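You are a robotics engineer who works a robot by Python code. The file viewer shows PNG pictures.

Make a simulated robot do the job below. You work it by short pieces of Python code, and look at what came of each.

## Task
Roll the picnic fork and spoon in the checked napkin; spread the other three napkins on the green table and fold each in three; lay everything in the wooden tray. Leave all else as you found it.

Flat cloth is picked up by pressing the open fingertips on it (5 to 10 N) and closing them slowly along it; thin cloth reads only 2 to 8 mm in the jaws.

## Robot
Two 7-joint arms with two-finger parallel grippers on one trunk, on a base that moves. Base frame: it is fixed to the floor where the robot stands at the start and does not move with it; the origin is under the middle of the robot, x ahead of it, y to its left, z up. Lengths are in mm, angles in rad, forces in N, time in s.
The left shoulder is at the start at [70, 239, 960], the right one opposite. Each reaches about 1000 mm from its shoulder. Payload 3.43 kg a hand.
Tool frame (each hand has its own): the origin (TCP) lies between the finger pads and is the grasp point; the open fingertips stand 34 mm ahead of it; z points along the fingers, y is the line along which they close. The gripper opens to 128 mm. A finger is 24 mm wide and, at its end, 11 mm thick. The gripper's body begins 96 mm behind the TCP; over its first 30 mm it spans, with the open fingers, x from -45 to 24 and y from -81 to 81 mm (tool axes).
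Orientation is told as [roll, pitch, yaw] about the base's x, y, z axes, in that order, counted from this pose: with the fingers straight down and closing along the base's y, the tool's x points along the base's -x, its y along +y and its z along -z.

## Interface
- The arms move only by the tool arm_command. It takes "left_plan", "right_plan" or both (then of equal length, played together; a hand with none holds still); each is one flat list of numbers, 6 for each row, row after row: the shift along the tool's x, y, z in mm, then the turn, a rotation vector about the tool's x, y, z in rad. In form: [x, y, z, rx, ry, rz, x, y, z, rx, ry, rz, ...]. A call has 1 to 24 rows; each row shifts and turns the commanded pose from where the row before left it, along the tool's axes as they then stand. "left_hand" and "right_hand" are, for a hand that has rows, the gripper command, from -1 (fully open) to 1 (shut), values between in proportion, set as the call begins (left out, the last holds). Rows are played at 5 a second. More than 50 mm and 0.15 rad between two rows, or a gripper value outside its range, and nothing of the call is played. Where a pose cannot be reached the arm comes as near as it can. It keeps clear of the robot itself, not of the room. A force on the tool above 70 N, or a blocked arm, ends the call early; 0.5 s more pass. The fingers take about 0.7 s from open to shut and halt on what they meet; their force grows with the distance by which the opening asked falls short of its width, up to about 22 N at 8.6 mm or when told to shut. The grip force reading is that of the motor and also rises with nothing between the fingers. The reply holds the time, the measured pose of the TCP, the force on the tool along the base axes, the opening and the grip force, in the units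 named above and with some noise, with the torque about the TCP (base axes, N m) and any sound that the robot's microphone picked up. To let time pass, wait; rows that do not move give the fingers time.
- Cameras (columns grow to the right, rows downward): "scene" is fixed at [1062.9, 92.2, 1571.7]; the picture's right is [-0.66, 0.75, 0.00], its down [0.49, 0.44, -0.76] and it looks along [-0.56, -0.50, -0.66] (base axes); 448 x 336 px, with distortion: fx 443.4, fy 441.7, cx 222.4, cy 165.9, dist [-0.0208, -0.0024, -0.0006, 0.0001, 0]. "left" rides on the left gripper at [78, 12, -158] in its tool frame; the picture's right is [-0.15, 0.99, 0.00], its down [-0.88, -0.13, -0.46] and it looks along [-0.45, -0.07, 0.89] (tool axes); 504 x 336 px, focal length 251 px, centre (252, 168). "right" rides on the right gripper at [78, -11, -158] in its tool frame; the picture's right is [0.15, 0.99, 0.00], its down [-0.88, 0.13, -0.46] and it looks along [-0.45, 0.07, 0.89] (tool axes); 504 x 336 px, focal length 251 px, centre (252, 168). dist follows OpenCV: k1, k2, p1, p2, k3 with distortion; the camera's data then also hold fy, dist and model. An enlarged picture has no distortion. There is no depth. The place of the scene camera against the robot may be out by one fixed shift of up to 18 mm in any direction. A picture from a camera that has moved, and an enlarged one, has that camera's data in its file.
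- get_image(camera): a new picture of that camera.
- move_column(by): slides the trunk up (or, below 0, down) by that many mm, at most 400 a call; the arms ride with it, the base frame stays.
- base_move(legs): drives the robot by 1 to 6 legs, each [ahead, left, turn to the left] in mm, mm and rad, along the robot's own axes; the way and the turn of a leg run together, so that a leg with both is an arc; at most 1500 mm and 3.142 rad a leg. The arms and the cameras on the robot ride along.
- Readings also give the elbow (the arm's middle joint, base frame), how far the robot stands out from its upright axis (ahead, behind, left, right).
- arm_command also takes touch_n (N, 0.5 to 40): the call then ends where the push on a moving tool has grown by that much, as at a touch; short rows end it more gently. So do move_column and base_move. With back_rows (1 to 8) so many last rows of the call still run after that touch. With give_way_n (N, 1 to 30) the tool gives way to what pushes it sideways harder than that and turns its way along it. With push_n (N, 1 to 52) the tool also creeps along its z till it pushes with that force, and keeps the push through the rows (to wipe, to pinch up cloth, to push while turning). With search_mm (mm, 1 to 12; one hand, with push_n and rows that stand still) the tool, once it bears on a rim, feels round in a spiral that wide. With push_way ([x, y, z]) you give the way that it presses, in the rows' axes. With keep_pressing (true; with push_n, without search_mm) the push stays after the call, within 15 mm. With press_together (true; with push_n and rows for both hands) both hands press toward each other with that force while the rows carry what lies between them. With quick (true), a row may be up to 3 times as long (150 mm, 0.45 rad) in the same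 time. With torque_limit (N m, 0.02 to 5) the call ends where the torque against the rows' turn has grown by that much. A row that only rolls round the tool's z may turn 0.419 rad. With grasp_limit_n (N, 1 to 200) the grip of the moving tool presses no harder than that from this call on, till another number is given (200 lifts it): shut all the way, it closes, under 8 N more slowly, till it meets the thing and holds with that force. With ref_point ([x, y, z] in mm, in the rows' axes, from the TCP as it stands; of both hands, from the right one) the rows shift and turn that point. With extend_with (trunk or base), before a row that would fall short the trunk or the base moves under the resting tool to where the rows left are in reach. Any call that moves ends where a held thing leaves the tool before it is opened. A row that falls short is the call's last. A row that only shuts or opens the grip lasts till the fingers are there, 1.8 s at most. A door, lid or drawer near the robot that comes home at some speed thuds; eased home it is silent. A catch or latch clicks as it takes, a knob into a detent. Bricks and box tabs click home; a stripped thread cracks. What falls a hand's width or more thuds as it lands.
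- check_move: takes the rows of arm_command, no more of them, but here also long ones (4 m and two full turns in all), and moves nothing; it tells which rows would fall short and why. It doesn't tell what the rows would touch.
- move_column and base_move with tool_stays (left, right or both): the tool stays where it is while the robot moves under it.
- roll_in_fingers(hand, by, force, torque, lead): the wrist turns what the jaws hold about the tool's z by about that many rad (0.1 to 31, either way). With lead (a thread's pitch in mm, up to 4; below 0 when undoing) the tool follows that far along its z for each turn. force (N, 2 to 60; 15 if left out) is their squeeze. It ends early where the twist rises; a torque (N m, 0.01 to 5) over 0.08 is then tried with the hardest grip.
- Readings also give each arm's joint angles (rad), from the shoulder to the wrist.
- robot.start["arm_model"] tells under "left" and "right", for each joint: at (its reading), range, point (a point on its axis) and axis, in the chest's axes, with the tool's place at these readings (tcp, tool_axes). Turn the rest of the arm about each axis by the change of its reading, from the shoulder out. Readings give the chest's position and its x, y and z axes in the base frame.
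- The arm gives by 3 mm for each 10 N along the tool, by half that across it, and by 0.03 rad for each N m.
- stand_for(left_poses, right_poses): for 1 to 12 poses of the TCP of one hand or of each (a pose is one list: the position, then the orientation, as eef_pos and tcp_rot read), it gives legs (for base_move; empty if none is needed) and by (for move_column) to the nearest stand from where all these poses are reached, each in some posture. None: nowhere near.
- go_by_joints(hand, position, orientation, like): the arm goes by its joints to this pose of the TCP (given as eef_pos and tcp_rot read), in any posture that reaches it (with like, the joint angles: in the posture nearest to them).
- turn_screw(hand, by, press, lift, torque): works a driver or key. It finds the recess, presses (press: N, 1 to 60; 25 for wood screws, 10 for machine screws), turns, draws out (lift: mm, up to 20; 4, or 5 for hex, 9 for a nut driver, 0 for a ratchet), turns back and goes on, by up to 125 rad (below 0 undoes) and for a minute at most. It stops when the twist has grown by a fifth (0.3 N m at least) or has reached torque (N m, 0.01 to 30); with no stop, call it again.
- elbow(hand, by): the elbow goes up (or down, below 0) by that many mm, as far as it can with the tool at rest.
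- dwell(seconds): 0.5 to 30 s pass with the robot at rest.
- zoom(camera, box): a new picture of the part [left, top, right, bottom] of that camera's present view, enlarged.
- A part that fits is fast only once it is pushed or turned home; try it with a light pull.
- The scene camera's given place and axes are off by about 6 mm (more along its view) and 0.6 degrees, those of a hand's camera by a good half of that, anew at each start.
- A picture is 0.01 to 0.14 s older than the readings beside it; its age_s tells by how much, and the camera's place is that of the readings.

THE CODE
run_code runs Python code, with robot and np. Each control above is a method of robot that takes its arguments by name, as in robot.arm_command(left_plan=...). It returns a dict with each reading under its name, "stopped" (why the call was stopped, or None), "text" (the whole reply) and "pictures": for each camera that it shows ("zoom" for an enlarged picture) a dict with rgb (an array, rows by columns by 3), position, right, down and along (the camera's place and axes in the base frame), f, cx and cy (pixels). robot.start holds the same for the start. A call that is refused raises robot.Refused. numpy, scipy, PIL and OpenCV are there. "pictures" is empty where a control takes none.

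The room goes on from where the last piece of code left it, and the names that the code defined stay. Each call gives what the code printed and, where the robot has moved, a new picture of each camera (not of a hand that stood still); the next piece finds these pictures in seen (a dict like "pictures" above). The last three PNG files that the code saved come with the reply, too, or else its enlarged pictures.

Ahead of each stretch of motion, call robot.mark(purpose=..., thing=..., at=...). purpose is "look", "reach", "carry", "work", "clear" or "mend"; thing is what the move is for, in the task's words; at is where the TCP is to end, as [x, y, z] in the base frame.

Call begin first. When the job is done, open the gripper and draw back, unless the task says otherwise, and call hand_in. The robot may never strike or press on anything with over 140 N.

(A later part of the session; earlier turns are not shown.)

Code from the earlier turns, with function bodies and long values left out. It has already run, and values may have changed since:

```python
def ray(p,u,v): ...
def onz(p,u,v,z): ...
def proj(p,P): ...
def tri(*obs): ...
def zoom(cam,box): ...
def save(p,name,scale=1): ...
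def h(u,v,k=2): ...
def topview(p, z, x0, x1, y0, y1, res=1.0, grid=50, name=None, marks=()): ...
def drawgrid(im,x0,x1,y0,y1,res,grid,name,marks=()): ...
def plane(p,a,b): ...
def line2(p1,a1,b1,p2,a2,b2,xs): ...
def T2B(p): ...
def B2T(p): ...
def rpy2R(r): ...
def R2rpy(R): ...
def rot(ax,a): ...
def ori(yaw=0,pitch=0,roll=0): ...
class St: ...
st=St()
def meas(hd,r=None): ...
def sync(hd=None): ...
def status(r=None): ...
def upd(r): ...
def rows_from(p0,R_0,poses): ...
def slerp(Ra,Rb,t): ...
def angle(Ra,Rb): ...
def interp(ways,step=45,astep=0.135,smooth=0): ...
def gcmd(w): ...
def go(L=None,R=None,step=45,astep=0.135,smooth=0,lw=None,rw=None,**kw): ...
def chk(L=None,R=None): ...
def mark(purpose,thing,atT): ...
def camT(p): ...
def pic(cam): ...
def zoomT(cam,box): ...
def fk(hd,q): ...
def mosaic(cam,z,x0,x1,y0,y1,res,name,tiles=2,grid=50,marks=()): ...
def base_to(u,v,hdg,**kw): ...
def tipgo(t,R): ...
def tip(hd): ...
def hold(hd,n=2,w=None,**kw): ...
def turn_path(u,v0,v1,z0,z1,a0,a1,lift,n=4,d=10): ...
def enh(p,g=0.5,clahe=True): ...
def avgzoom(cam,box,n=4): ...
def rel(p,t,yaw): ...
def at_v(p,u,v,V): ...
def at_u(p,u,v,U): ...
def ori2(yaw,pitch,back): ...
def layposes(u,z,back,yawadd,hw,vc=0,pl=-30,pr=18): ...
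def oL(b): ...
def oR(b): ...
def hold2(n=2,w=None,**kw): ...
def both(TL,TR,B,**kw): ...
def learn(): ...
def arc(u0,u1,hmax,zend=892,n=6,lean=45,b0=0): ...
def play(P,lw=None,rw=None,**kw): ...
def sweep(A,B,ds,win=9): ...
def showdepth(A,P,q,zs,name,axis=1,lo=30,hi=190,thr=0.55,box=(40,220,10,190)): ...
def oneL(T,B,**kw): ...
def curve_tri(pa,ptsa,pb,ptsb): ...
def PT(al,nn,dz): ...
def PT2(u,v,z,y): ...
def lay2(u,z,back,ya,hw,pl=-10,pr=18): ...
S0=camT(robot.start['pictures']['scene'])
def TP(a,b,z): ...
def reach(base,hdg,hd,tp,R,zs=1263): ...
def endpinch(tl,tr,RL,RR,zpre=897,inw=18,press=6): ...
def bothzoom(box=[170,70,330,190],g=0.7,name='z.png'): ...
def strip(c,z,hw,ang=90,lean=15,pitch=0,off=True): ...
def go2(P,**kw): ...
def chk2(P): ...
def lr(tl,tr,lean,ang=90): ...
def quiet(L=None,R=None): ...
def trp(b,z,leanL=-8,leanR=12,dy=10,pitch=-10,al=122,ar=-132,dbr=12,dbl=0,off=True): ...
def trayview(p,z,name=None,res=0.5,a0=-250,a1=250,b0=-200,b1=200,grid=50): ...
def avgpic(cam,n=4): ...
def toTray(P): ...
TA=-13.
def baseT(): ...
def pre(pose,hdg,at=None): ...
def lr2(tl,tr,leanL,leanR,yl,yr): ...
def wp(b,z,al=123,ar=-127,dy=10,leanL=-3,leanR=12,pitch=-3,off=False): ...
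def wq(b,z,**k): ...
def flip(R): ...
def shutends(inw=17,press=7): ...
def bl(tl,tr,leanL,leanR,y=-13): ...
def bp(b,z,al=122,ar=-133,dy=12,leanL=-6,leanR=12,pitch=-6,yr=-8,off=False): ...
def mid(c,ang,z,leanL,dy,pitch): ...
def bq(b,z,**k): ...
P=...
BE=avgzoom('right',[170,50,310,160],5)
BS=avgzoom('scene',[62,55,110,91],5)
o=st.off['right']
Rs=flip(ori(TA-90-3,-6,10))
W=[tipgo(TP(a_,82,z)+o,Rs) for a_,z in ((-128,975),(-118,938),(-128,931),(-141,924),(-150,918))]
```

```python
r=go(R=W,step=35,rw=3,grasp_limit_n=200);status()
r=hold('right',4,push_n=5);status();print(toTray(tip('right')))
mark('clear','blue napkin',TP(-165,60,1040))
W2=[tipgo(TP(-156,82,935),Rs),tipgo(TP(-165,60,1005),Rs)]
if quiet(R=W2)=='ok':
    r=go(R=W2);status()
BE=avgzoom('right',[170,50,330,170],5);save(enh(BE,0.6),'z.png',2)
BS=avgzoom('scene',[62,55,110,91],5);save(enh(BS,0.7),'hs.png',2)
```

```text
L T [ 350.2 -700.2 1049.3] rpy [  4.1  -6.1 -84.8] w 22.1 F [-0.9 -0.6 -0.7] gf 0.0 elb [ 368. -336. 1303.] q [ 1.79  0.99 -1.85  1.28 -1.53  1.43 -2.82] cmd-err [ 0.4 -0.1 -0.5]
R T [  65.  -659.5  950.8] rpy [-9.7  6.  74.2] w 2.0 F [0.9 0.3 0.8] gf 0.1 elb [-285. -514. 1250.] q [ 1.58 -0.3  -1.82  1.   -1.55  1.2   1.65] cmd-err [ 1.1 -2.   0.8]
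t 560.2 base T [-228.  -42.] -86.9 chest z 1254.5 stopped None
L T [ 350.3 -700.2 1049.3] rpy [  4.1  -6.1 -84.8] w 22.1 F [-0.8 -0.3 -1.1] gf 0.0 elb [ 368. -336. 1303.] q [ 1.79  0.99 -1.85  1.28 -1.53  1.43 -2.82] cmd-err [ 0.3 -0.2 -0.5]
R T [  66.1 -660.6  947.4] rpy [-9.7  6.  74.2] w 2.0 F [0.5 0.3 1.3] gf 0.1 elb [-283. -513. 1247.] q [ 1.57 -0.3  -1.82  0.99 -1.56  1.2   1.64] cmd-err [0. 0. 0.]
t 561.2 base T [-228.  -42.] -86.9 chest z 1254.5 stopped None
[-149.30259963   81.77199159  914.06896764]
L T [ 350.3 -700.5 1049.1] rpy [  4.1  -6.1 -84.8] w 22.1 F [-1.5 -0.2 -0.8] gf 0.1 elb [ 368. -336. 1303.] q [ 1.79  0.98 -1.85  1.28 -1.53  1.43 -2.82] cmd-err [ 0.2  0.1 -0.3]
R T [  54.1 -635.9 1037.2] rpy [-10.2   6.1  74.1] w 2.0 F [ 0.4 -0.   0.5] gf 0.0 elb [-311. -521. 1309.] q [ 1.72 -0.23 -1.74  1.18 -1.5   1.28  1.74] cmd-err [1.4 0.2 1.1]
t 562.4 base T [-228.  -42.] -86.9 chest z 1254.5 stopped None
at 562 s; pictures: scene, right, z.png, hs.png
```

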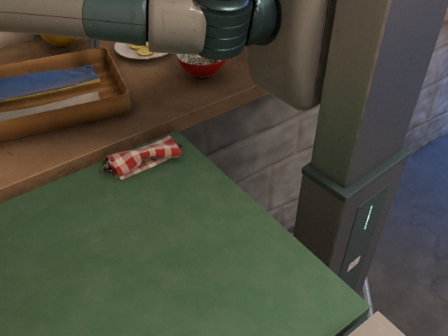

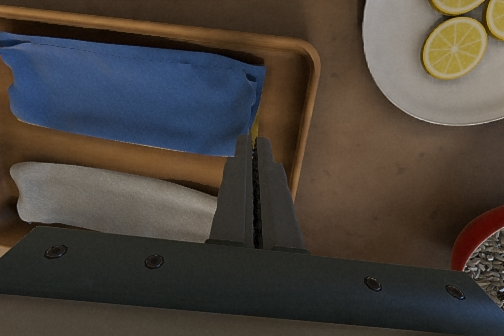

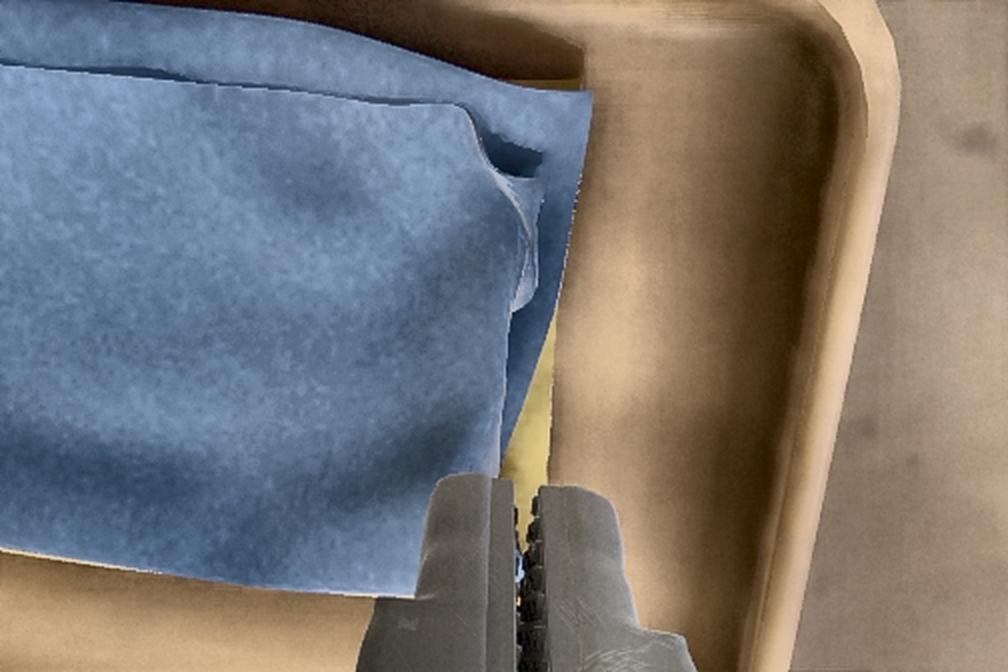

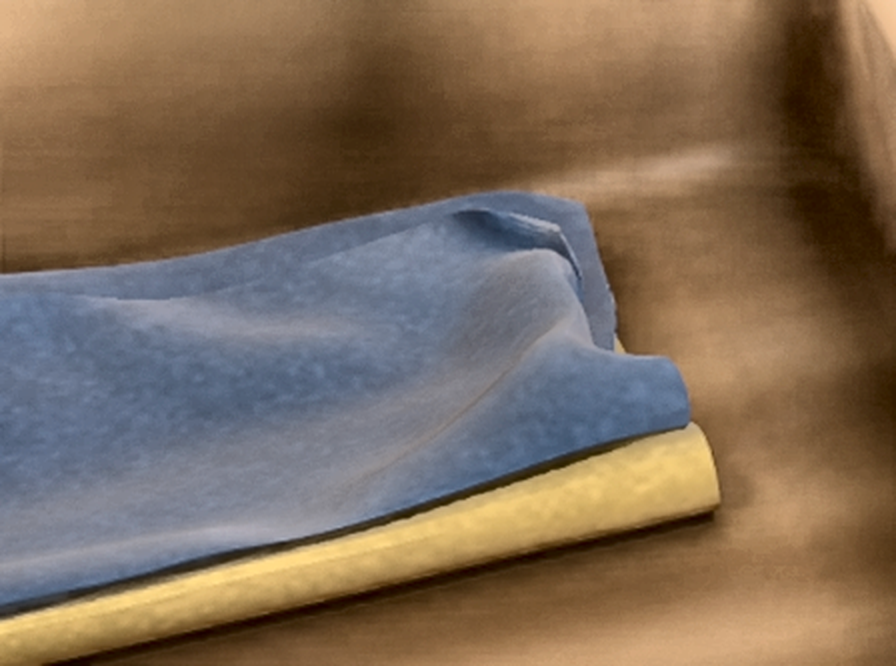

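```python
sync()
for up in (120,150,180):
  for yaw in (0,):
    dz=np.array([0,0,up])
    W=[tipgo([250,-480,1010],ori(-45,0)),tipgo(np.array([150,-300,1010])-dz*0.6,ori(yaw-8,0)),tipgo(np.array([122,-266,960])-dz,ori(yaw,0)),tipgo(np.array([122,-266,880])-dz,ori(yaw,0)),tipgo(np.array([150,-310,1000])-dz,ori(yaw,0)),tipgo(TP(0,-4,1000)-dz,ori(yaw+TA,0)),tipgo(TP(0,-4,910)-dz,ori(yaw+TA,0))]
    print(up,yaw,quiet(L=W))
print(st.last['trunk travel left (down, up)'])
```

```text
120 0 r2 joint 4  72.0/0.209
150 0 r2 joint 4  73.0/0.192
180 0 r2 joint 4  74.0/0.192
[-735.0, 205.0]
at 562 s; pictures: scene
```

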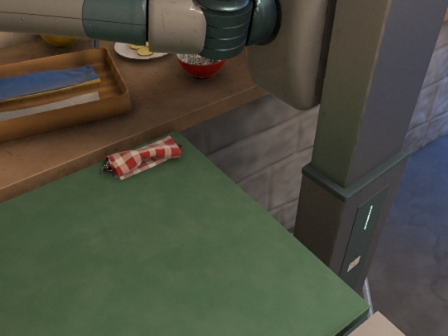

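```python
for up in (170,190):
  for pit in (0,8,14):
    dz=np.array([0,0,up])
    W=[tipgo(np.array([260,-500,1120])-dz,ori(-45,0)),tipgo(np.array([175,-350,1010])-dz,ori(-12,pit)),tipgo(np.array([122,-266,955])-dz,ori(0,pit)),tipgo(np.array([122,-266,880])-dz,ori(0,pit)),tipgo(np.array([125,-270,940])-dz,ori(0,pit)),tipgo(np.array([165,-350,1000])-dz,ori(-4,pit)),tipgo(TP(0,-4,1000)-dz,ori(TA,pit)),tipgo(TP(0,-4,910)-dz,ori(TA,pit))]
    print(up,pit,quiet(L=W))
```

```text
170 0 r3 joint 4  77.0/0.14
170 8 r3 joint 4  29.0/0.052
170 14 ok
190 0 r3 joint 4  48.0/0.087
190 8 ok
190 14 ok
at 562 s; pictures: scene
```

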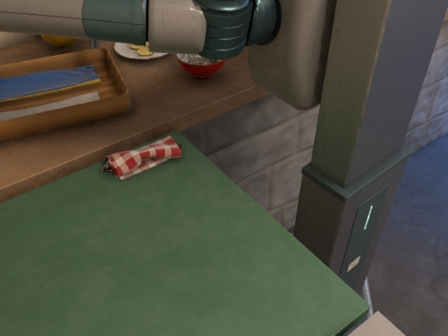

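```python
mark('reach','checked napkin roll with fork and spoon',[127,-266,915])
r=upd(robot.move_column(by=190));sync();status()
Rp=ori(0,9)
W=[tipgo([260,-500,1120],ori(-45,0)),tipgo([175,-350,1010],ori(-12,9)),tipgo([124,-268,955],Rp)]
if quiet(L=W+[tipgo([122,-268,880],Rp)])=='ok':
    r=go(L=W+[W[-1]],smooth=1,lw=86,grasp_limit_n=200);status();learn()
    RV=avgpic('left')
    mosaic('left',882,0,260,-350,-190,0.28,'ml.png',tiles=2,grid=20)
    mosaic('left',905,0,260,-350,-190,0.28,'ml2.png',tiles=2,grid=20)
else: print(quiet(L=W+[tipgo([122,-268,880],Rp)]))
```

```text
L T [ 350.7 -699.6 1238.5] rpy [  4.1  -6.  -84.8] w 22.1 F [-0.6 -1.1 -1.3] gf 0.0 elb [ 369. -336. 1493.] q [ 1.78  0.99 -1.85  1.28 -1.53  1.43 -2.82] cmd-err [0. 0. 0.]
R T [  54.1 -635.  1226.7] rpy [-10.1   6.1  74.2] w 2.0 F [0.  0.4 0.4] gf 0.1 elb [-311. -521. 1499.] q [ 1.71 -0.23 -1.74  1.18 -1.5   1.28  1.74] cmd-err [0. 0. 0.]
t 565.3 base T [-228.  -42.] -86.9 chest z 1445.6 stopped None
L T [ 131.3 -268.1  989.6] rpy [ 0.2  9.2 -0.1] w 85.9 F [-1.9 -0.8 -0.9] gf 0.1 elb [ 437. -158. 1396.] q [ 1.24  1.41 -2.19  2.5  -2.37  0.96 -0.34] cmd-err [-2.   0.1 -1. ]
R T [  54.5 -635.2 1227.6] rpy [-10.1   6.1  74.1] w 2.0 F [0.  0.8 0.7] gf 0.1 elb [-311. -521. 1498.] q [ 1.72 -0.23 -1.74  1.18 -1.5   1.28  1.74] cmd-err [-0.4  0.2 -0.9]
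t 569.4 base T [-228.  -42.] -86.9 chest z 1444.3 stopped None
at 569 s; pictures: scene, right, left, ml.png, ml2.png
```

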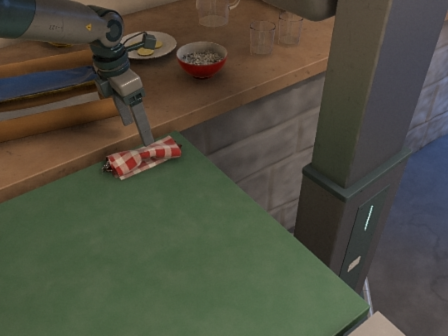

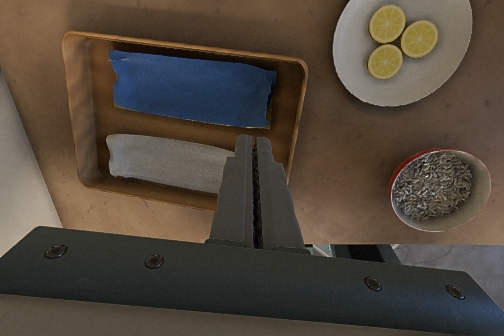

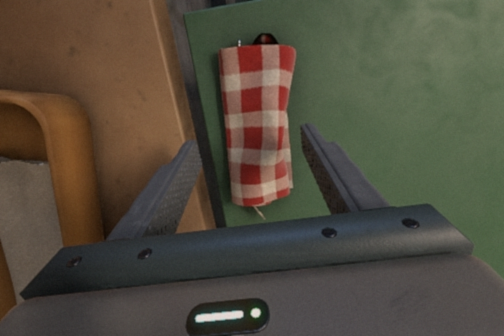

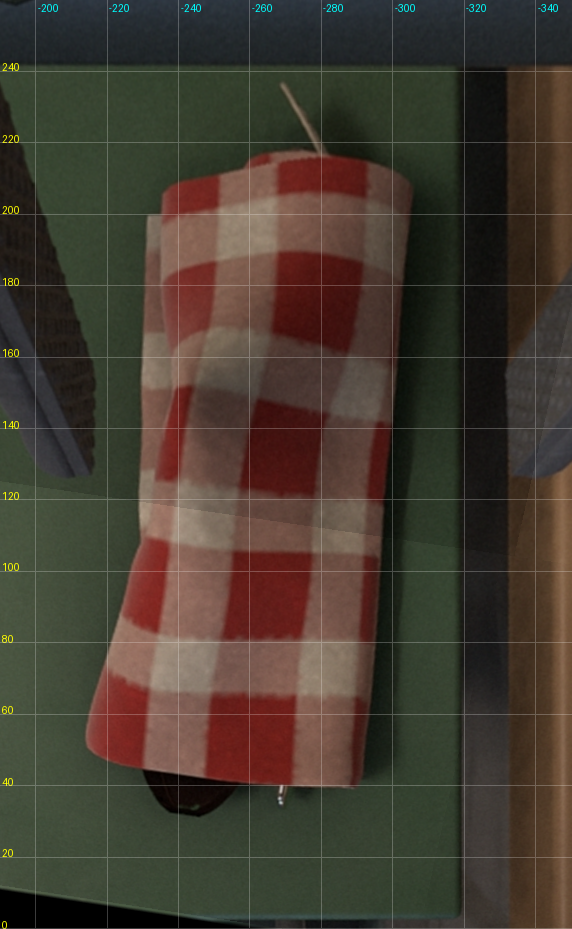

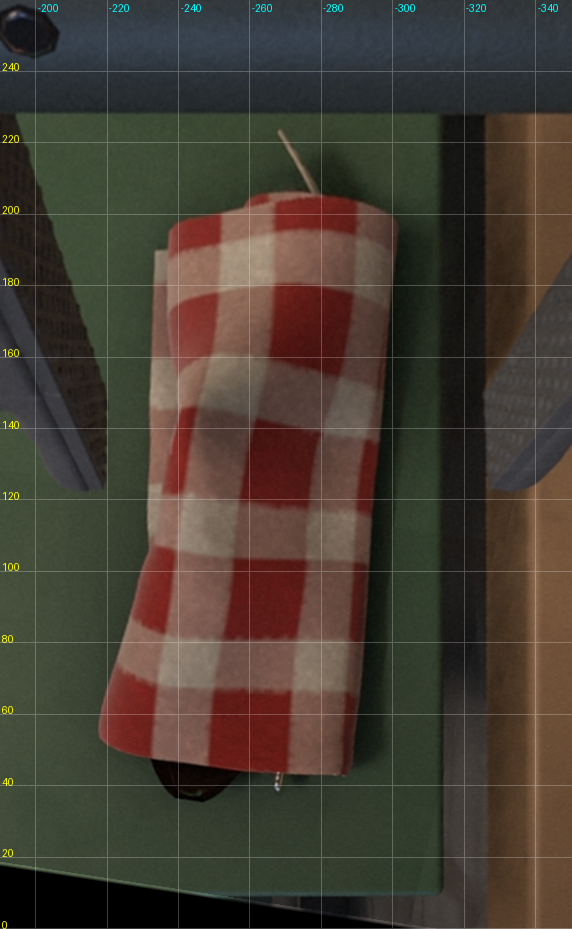

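```python
Rp=ori(-4,7,-1);o=st.off['left']
W=[tipgo(np.array([123,-263.5,z])+o,Rp) for z in (920,885)]
print(quiet(L=W+[tipgo([123,-263.5,878],Rp)]))
r=go(L=W,step=30);status()
r=hold('left',4,push_n=4);status()
r=hold('left',9,w=0,push_n=4,grasp_limit_n=10);status();print(tip('left'))
save(enh(avgzoom('left',[130,0,370,200],3),0.7),'z.png',2)
save(enh(avgzoom('scene',[90,115,196,195],3),0.7),'hs.png',2)
```

```text
ok
L T [ 126.4 -262.8  918.4] rpy [-1.2  7.1 -4.3] w 85.9 F [-0.9 -0.9 -0.8] gf 0.1 elb [ 423. -190. 1347.] q [ 0.99  1.28 -2.11  2.37 -2.59  0.92 -0.26] cmd-err [-1.2 -0.3 -0.7]
R T [  54.5 -635.4 1227.6] rpy [-10.1   6.1  74.1] w 2.0 F [-0.   0.1  0.5] gf 0.0 elb [-311. -521. 1498.] q [ 1.72 -0.23 -1.74  1.18 -1.5   1.28  1.74] cmd-err [-0.4  0.4 -0.9]
t 570.7 base T [-228.  -42.] -86.9 chest z 1443.7 stopped None
L T [ 126.2 -263.   915.8] rpy [-0.9  7.  -4.3] w 85.5 F [ 1.  -2.2  7.6] gf 0.1 elb [ 422. -193. 1345.] q [ 0.98  1.27 -2.11  2.36 -2.59  0.92 -0.26] cmd-err [0. 0. 0.]
R T [  54.2 -635.3 1227.7] rpy [-10.1   6.1  74.1] w 2.0 F [0.1 0.1 0.5] gf 0.1 elb [-311. -521. 1498.] q [ 1.72 -0.23 -1.74  1.18 -1.5   1.28  1.74] cmd-err [-0.1  0.3 -1. ]
t 571.8 base T [-228.  -42.] -86.9 chest z 1443.8 stopped None
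L T [ 126.2 -262.9  915.3] rpy [-0.7  7.2 -4. ] w 10.7 F [-0.8  0.7  3.8] gf 9.0 elb [ 422. -191. 1345.] q [ 0.98  1.27 -2.1   2.36 -2.58  0.92 -0.26] cmd-err [0. 0. 0.]
R T [  54.1 -635.1 1227.9] rpy [-10.2   6.1  74.1] w 2.0 F [0.5 0.4 0.2] gf 0.1 elb [-310. -521. 1498.] q [ 1.72 -0.23 -1.74  1.18 -1.5   1.28  1.74] cmd-err [-0.   0.1 -1.2]
t 578.4 base T [-228.  -42.] -86.9 chest z 1443.7 stopped None
[ 121.91006349 -262.97519642  881.57196369]
at 578 s; pictures: scene, left, z.png, hs.png
```

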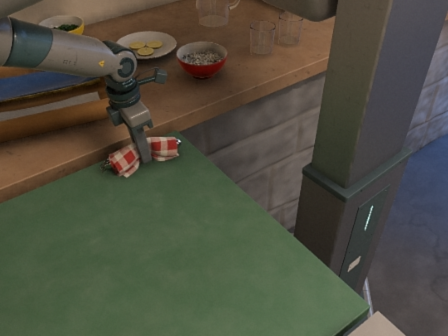

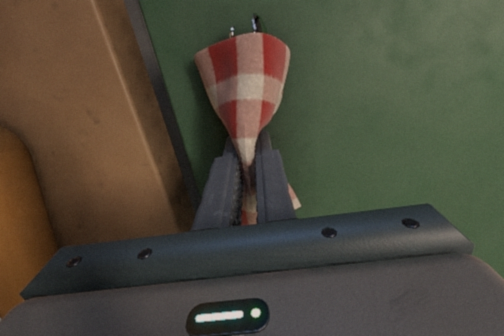

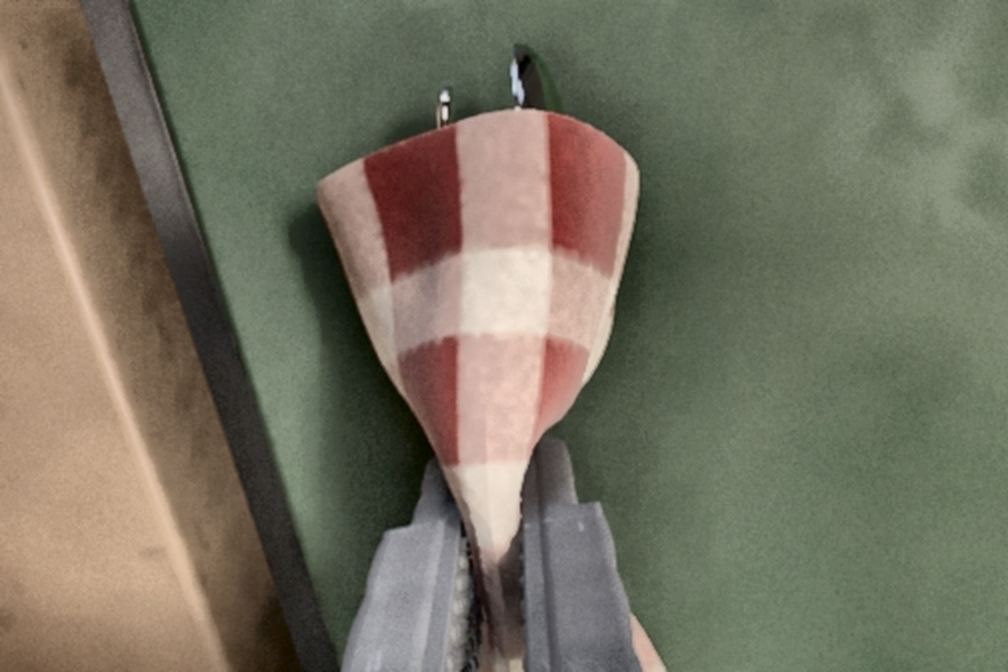

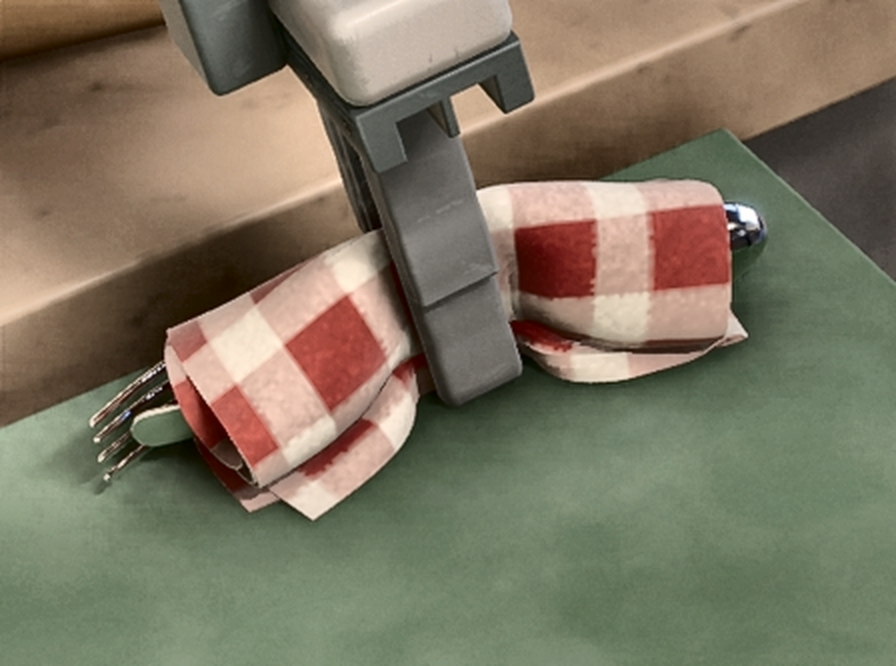

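```python
mark('carry','checked napkin roll with fork and spoon',TP(0,-4,945))
W=[tipgo([123,-264,905],ori(-4,8,0)),tipgo([128,-272,945],ori(-4,9,0))]
print(quiet(L=W))
r=go(L=W+[W[-1]],step=18);status()
save(enh(avgzoom('scene',[80,95,200,185],3),0.7),'hs.png',2)
save(enh(avgzoom('left',[130,0,370,240],3),0.7),'z.png',2)
```

```text
ok
L T [ 132.7 -272.   978. ] rpy [-0.4  9.  -4. ] w 10.5 F [-0.7 -0.8 -2.3] gf 8.6 elb [ 436. -157. 1384.] q [ 1.09  1.4  -2.04  2.47 -2.37  0.97 -0.42] cmd-err [ 0.6 -0.4  0.6]
R T [  54.3 -635.6 1227.6] rpy [-10.1   6.1  74.1] w 2.0 F [0.2 1.  0.7] gf 0.0 elb [-311. -521. 1498.] q [ 1.72 -0.23 -1.74  1.18 -1.5   1.28  1.74] cmd-err [-0.2  0.6 -0.9]
t 580.1 base T [-228.  -42.] -86.9 chest z 1443.7 stopped None
at 580 s; pictures: scene, left, hs.png, z.png
```

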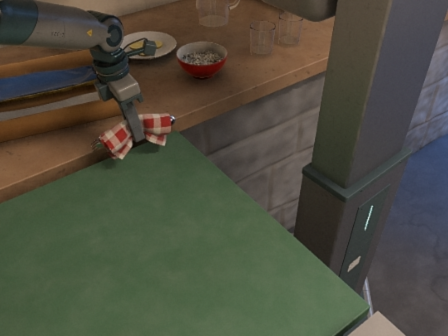

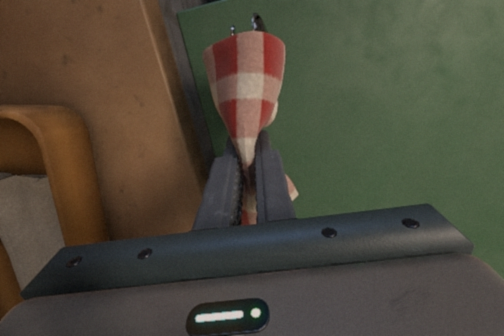

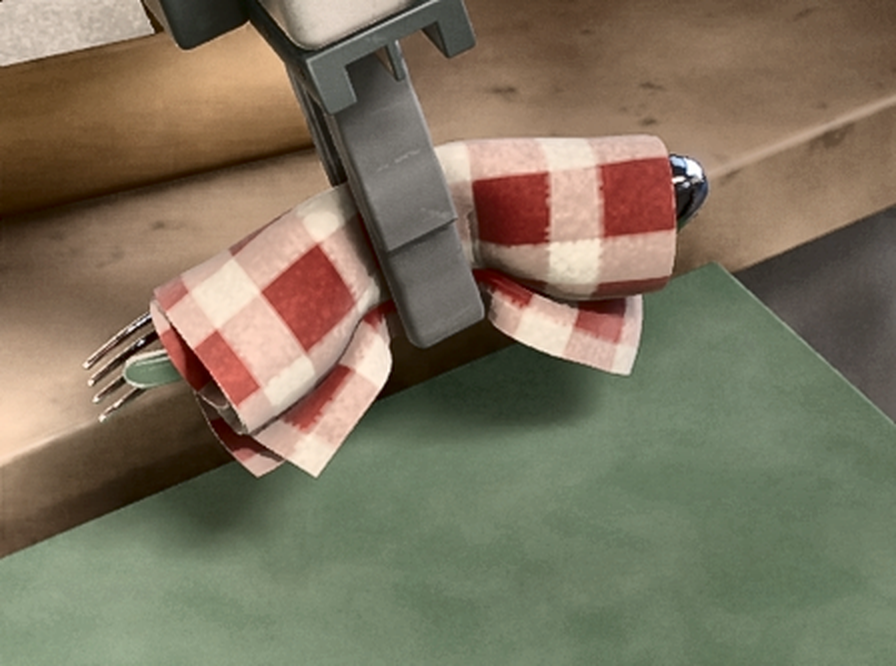

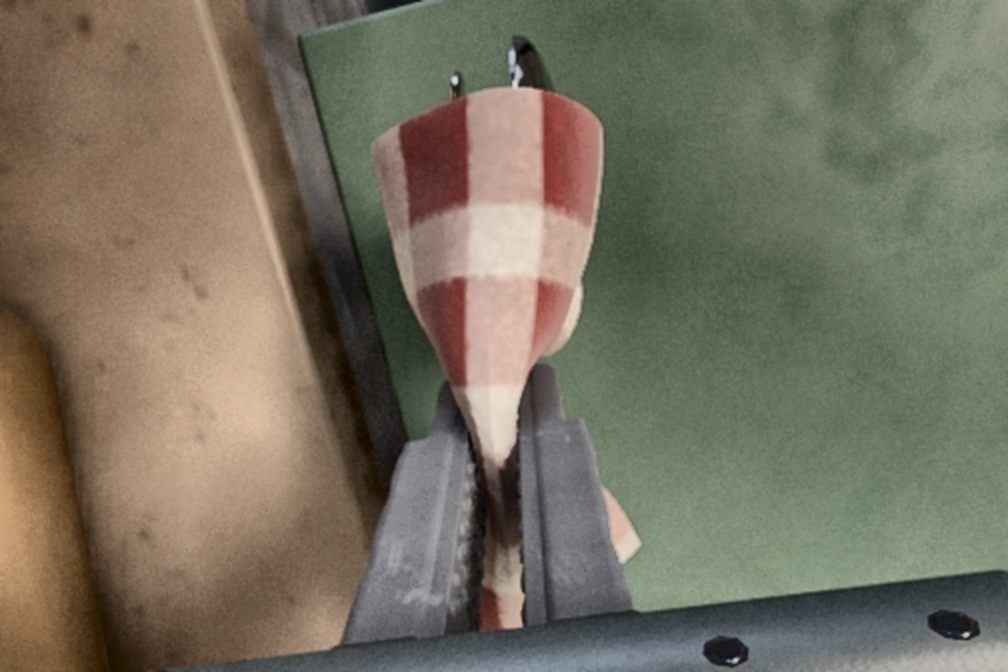

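```python
learn();o=st.off['left']
W=[tipgo([150,-320,990],ori(-5,9)),tipgo([185,-420,1015],ori(-8,8)),tipgo(TP(-3,-40,1010),ori(TA,7)),tipgo(TP(-3,-16,975),ori(TA,7))]
q=quiet(L=W+[tipgo(TP(-3,-4,908),ori(TA,7))]);print(q)
if q=='ok':
    r=go(L=W+[W[-1]],step=32,smooth=1);status();learn();print(toTray(tip('left')))
    trayview(avgpic('left',2),918,'tl.png')
    save(enh(avgzoom('scene',[0,25,140,130],3),0.7),'hs.png',2)
    save(enh(avgzoom('right',[50,20,320,200],3),0.7),'z.png',2)
```

```text
ok
L T [ 238.1 -604.1 1010.1] rpy [ -0.3   6.6 -13.3] w 10.4 F [-0.7 -1.3 -1.7] gf 8.9 elb [ 379. -319. 1389.] q [ 1.39  1.03 -1.84  1.55 -1.54  1.12 -1.35] cmd-err [ 1.1  0.1 -1.4]
R T [  54.5 -635.4 1227.6] rpy [-10.1   6.1  74.1] w 2.0 F [0.2 0.9 0.6] gf 0.1 elb [-311. -520. 1498.] q [ 1.72 -0.23 -1.74  1.18 -1.5   1.28  1.74] cmd-err [-0.4  0.4 -0.9]
t 583.6 base T [-228.  -42.] -86.9 chest z 1440.8 stopped None
[ -3.78993645 -15.56022445 976.32499953]
at 584 s; pictures: scene, left, tl.png, hs.png, z.png
```

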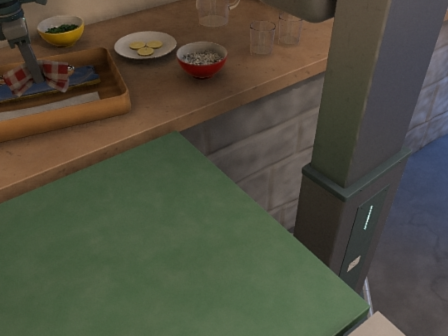

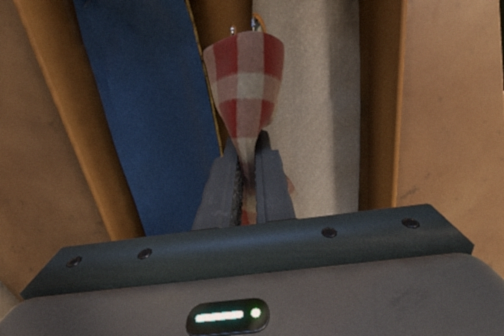

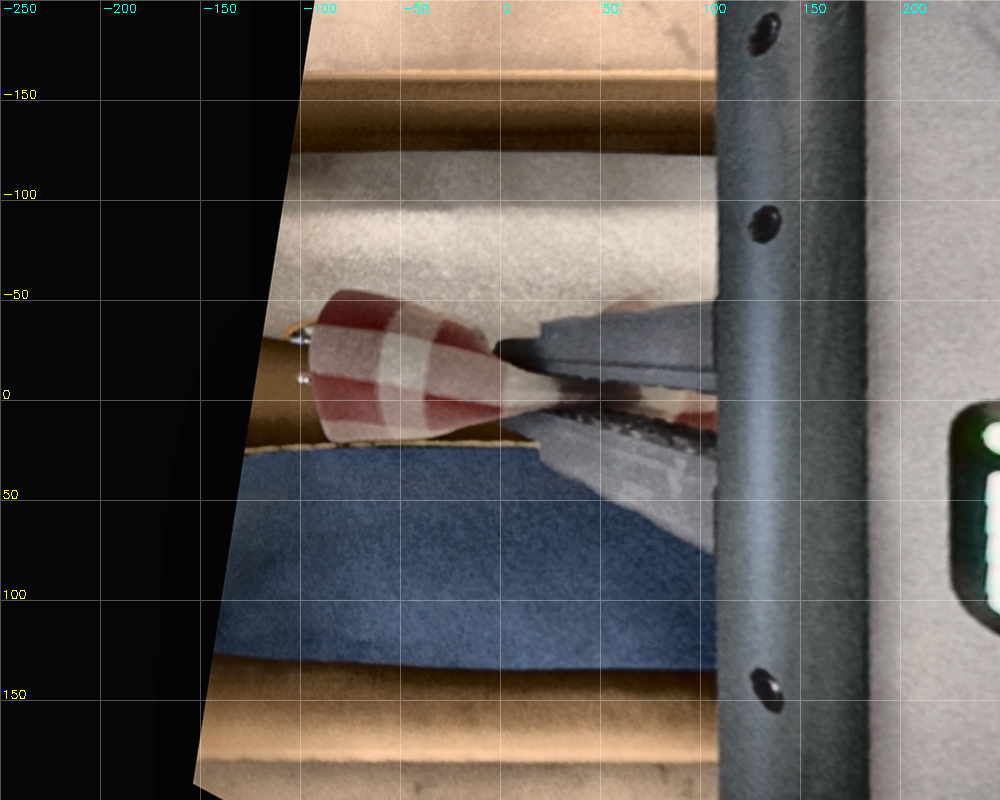

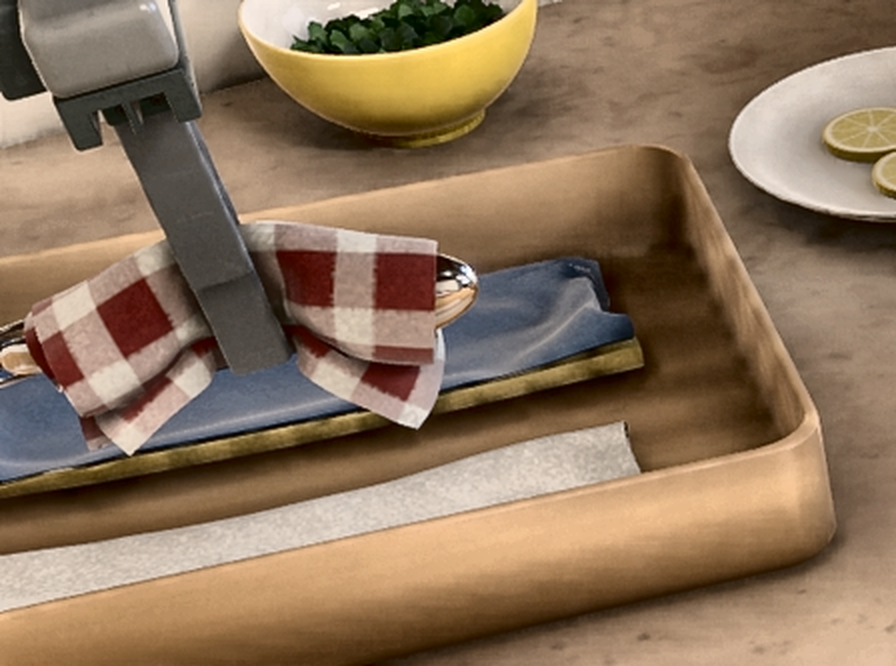

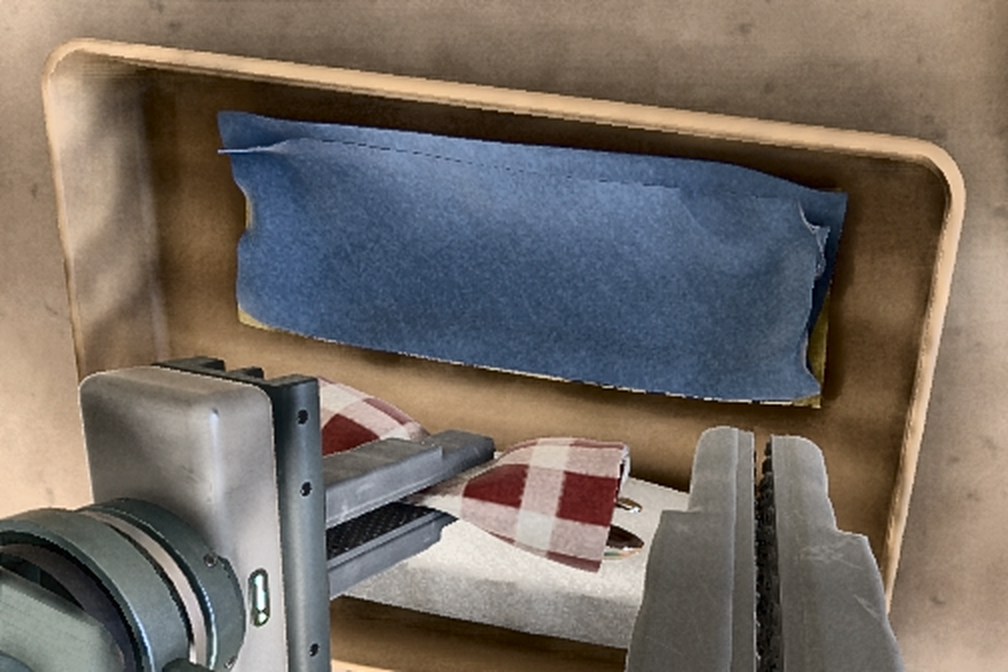

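```python
o=st.off['left']
r=go(L=[tipgo(TP(-3,-14,945)+o,ori(TA,7)),tipgo(TP(-3,-7,926)+o,ori(TA,7))],step=20)
r=go(L=[tipgo(TP(-3,-3,917)+o,ori(TA,7)),tipgo(TP(-3,-3,908)+o,ori(TA,7))],step=5,touch_n=4);status();print(toTray(tip('left')))
save(enh(avgzoom('scene',[0,45,110,128],3),0.7),'hs.png',2)
save(enh(avgzoom('left',[130,0,370,240],3),0.6),'z.png',2)
```

```text
L T [ 236.2 -616.6  943.3] rpy [ -0.3   6.7 -13.2] w 10.4 F [-0.3 -1.   0.6] gf 8.9 elb [ 355. -343. 1355.] q [ 1.28  0.94 -1.84  1.39 -1.54  1.01 -1.42] cmd-err [ 1.1 -0.1 -2.9]
R T [  54.4 -635.3 1227.7] rpy [-10.1   6.1  74.1] w 2.0 F [0.1 1.5 0.8] gf 0.1 elb [-311. -521. 1499.] q [ 1.72 -0.23 -1.74  1.18 -1.5   1.28  1.74] cmd-err [-0.3  0.3 -1. ]
t 586.9 base T [-228.  -42.] -86.9 chest z 1444.7 stopped None
[ -2.90469695  -2.95966897 909.53286975]
at 587 s; pictures: scene, left, hs.png, z.png
```

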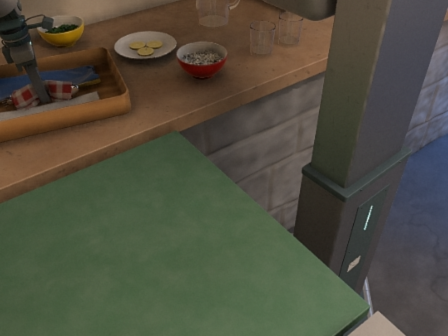

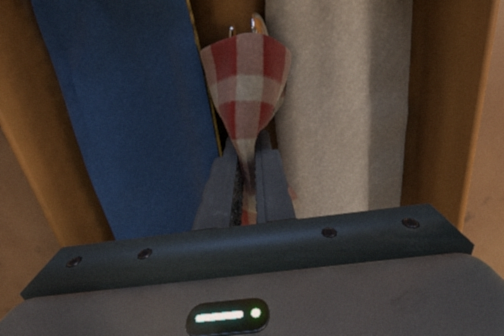

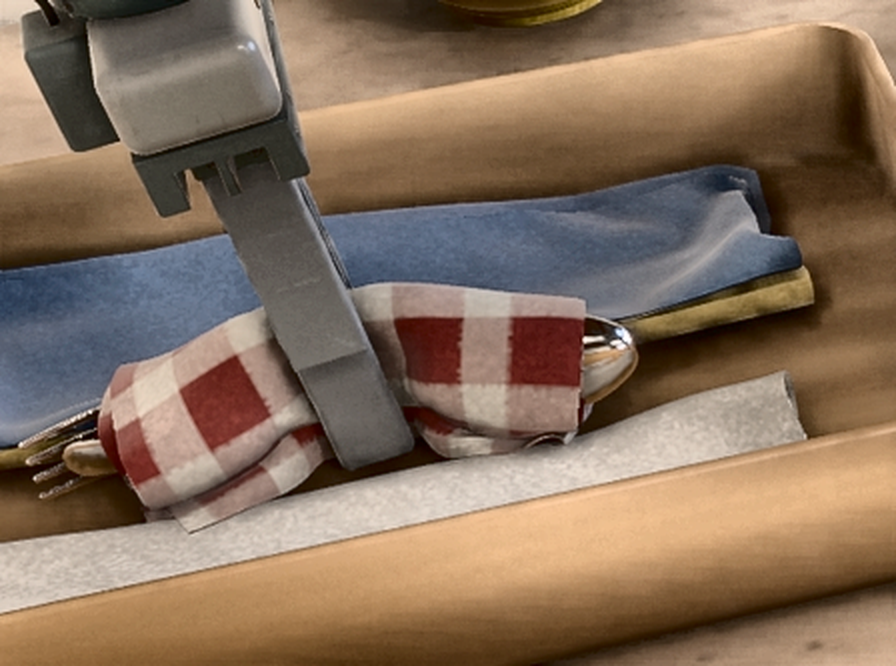

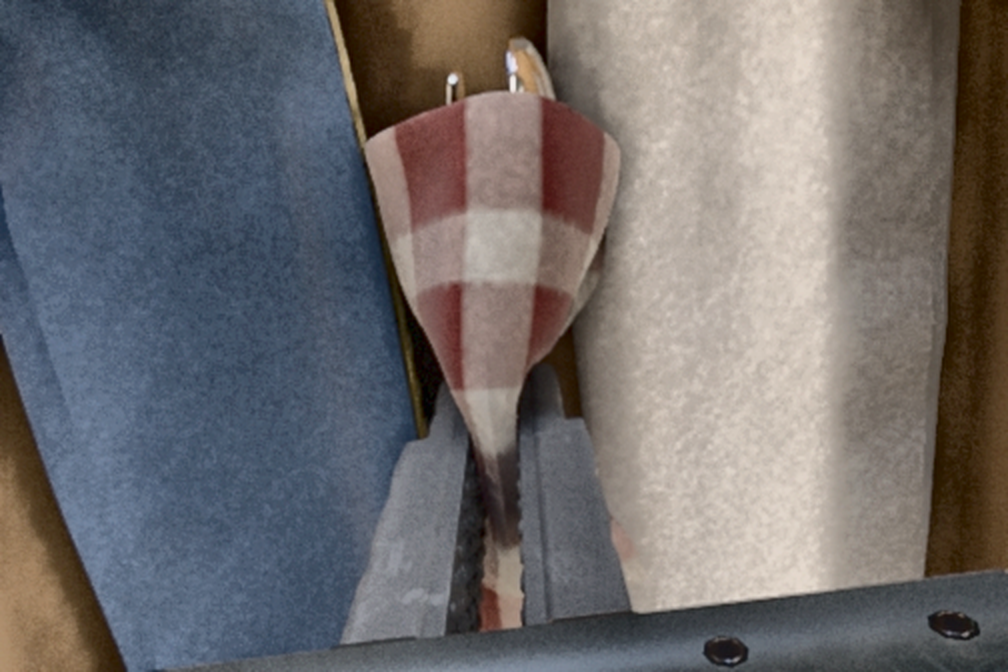

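```python
sync('left')
mark('clear','checked napkin roll with fork and spoon',TP(-3,-3,1030))
r=go(L=[tipgo(TP(-3,-3,z),ori(TA,7)) for z in (909.5,910,911)],lw=22,grasp_limit_n=200)
r=go(L=[tipgo(TP(-3,-3,z),ori(TA,7)) for z in (912,916,924,936,952,972,995)],lw=36,grasp_limit_n=200);status()
save(enh(avgzoom('scene',[0,45,110,128],3),0.7),'hs.png',2)
save(enh(avgzoom('left',[110,20,390,220],3),0.6),'z.png',2)
save(enh(avgzoom('right',[50,20,320,200],3),0.7),'zr.png',2)
```

```text
L T [ 236.8 -616.4 1027.7] rpy [ -0.1   7.2 -13.2] w 36.3 F [ 0.2 -0.8 -1.2] gf 0.0 elb [ 375. -327. 1398.] q [ 1.42  1.01 -1.84  1.52 -1.5   1.14 -1.38] cmd-err [-0.5 -0.4  1. ]
R T [  54.3 -635.3 1227.7] rpy [-10.1   6.1  74.1] w 2.0 F [0.4 1.4 0.6] gf 0.0 elb [-311. -521. 1499.] q [ 1.72 -0.23 -1.74  1.18 -1.5   1.28  1.74] cmd-err [-0.2  0.3 -1. ]
t 590.1 base T [-228.  -42.] -86.9 chest z 1443.7 stopped None
at 590 s; pictures: scene, left, hs.png, z.png, zr.png
```

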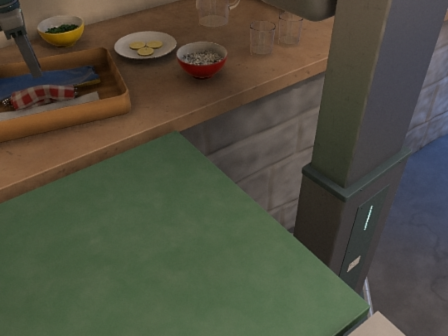

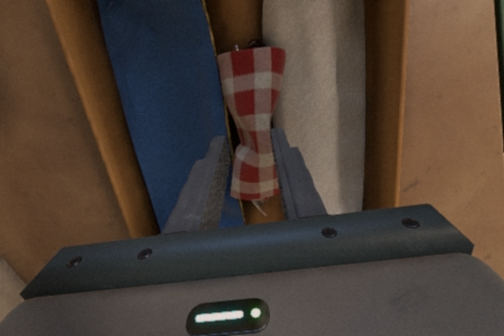

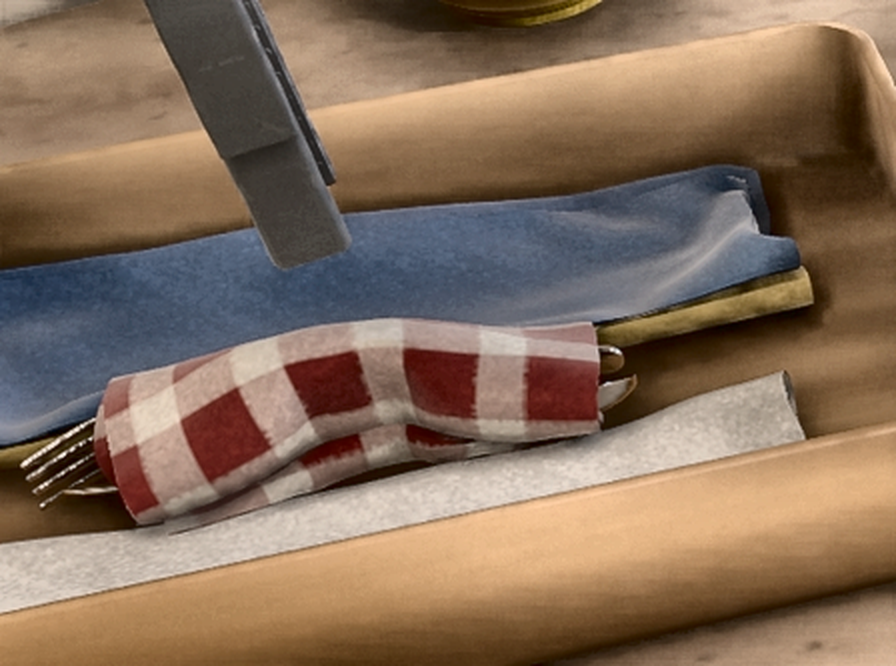

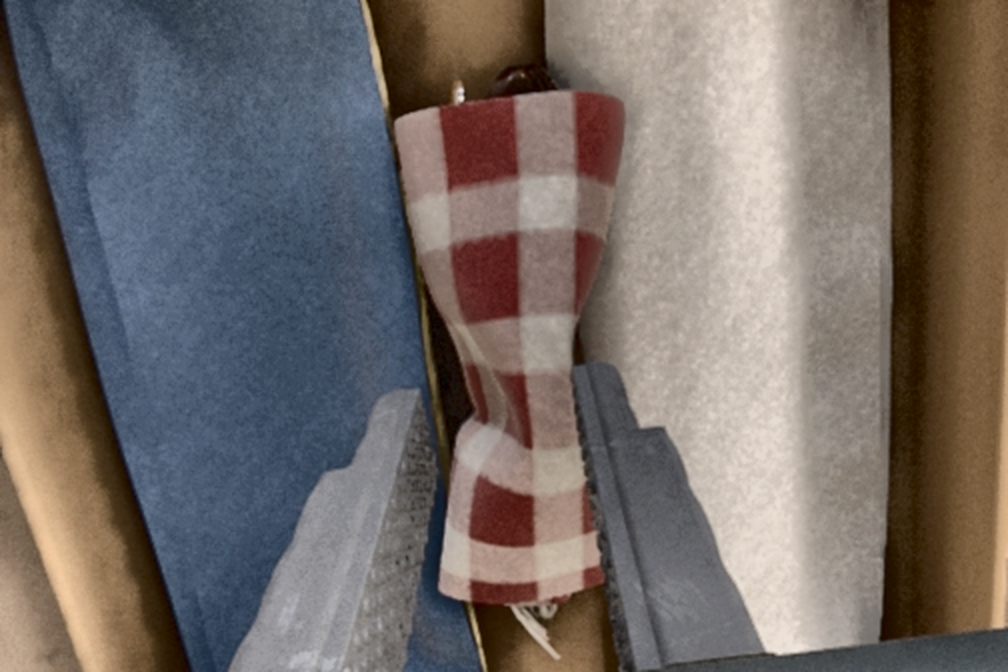

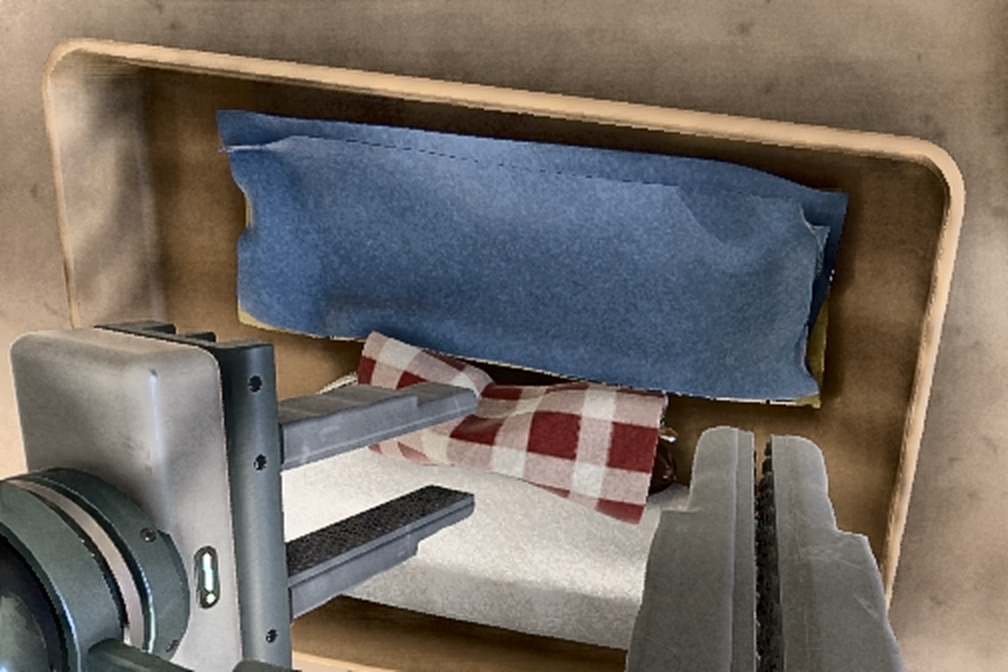

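```python
sync()
pr,Rr=st.cmd['right']
WL=[tipgo([260,-560,1080],ori(TA,5)),tipgo([330,-400,1170],ori(TA,0))]
WR=[(pr+[-10,15,5],Rr),(pr+[-25,45,15],Rr)]
mark('clear','wooden tray',WL[-1][0])
q=quiet(L=WL,R=WR);print(q)
if q=='ok':
    r=go(L=WL,R=WR,smooth=1,lw=128,rw=128,grasp_limit_n=200);status()
    FR=avgzoom('right',[40,30,330,250],4);save(enh(FR,0.7),'zr.png',2)
    trayview(FR,920,'tr.png')
    a=np.vstack([S0['rgb'][:150,:330],pic('scene')['rgb'][:150,:330]]);save(enh(a,0.8,False),'cmp.png',3)
```

```text
ok
L T [ 328.5 -399.7 1204.5] rpy [  0.1  -0.1 -12.8] w 128.1 F [-0.4 -0.4 -1.5] gf 0.1 elb [ 444.  -79. 1442.] q [ 1.67  1.63 -1.67  2.15 -1.58  1.58 -1.33] cmd-err [ 1.5 -0.3 -0.5]
R T [  30.4 -590.  1242.8] rpy [-10.3   6.2  74. ] w 128.1 F [0.5 0.6 0.8] gf 0.1 elb [-342. -528. 1521.] q [ 1.77 -0.16 -1.73  1.42 -1.52  1.28  1.91] cmd-err [-1.1 -0.3 -0.1]
t 593.2 base T [-228.  -42.] -86.9 chest z 1443.8 stopped None
at 593 s; pictures: scene, right, left, zr.png, tr.png, cmp.png
```

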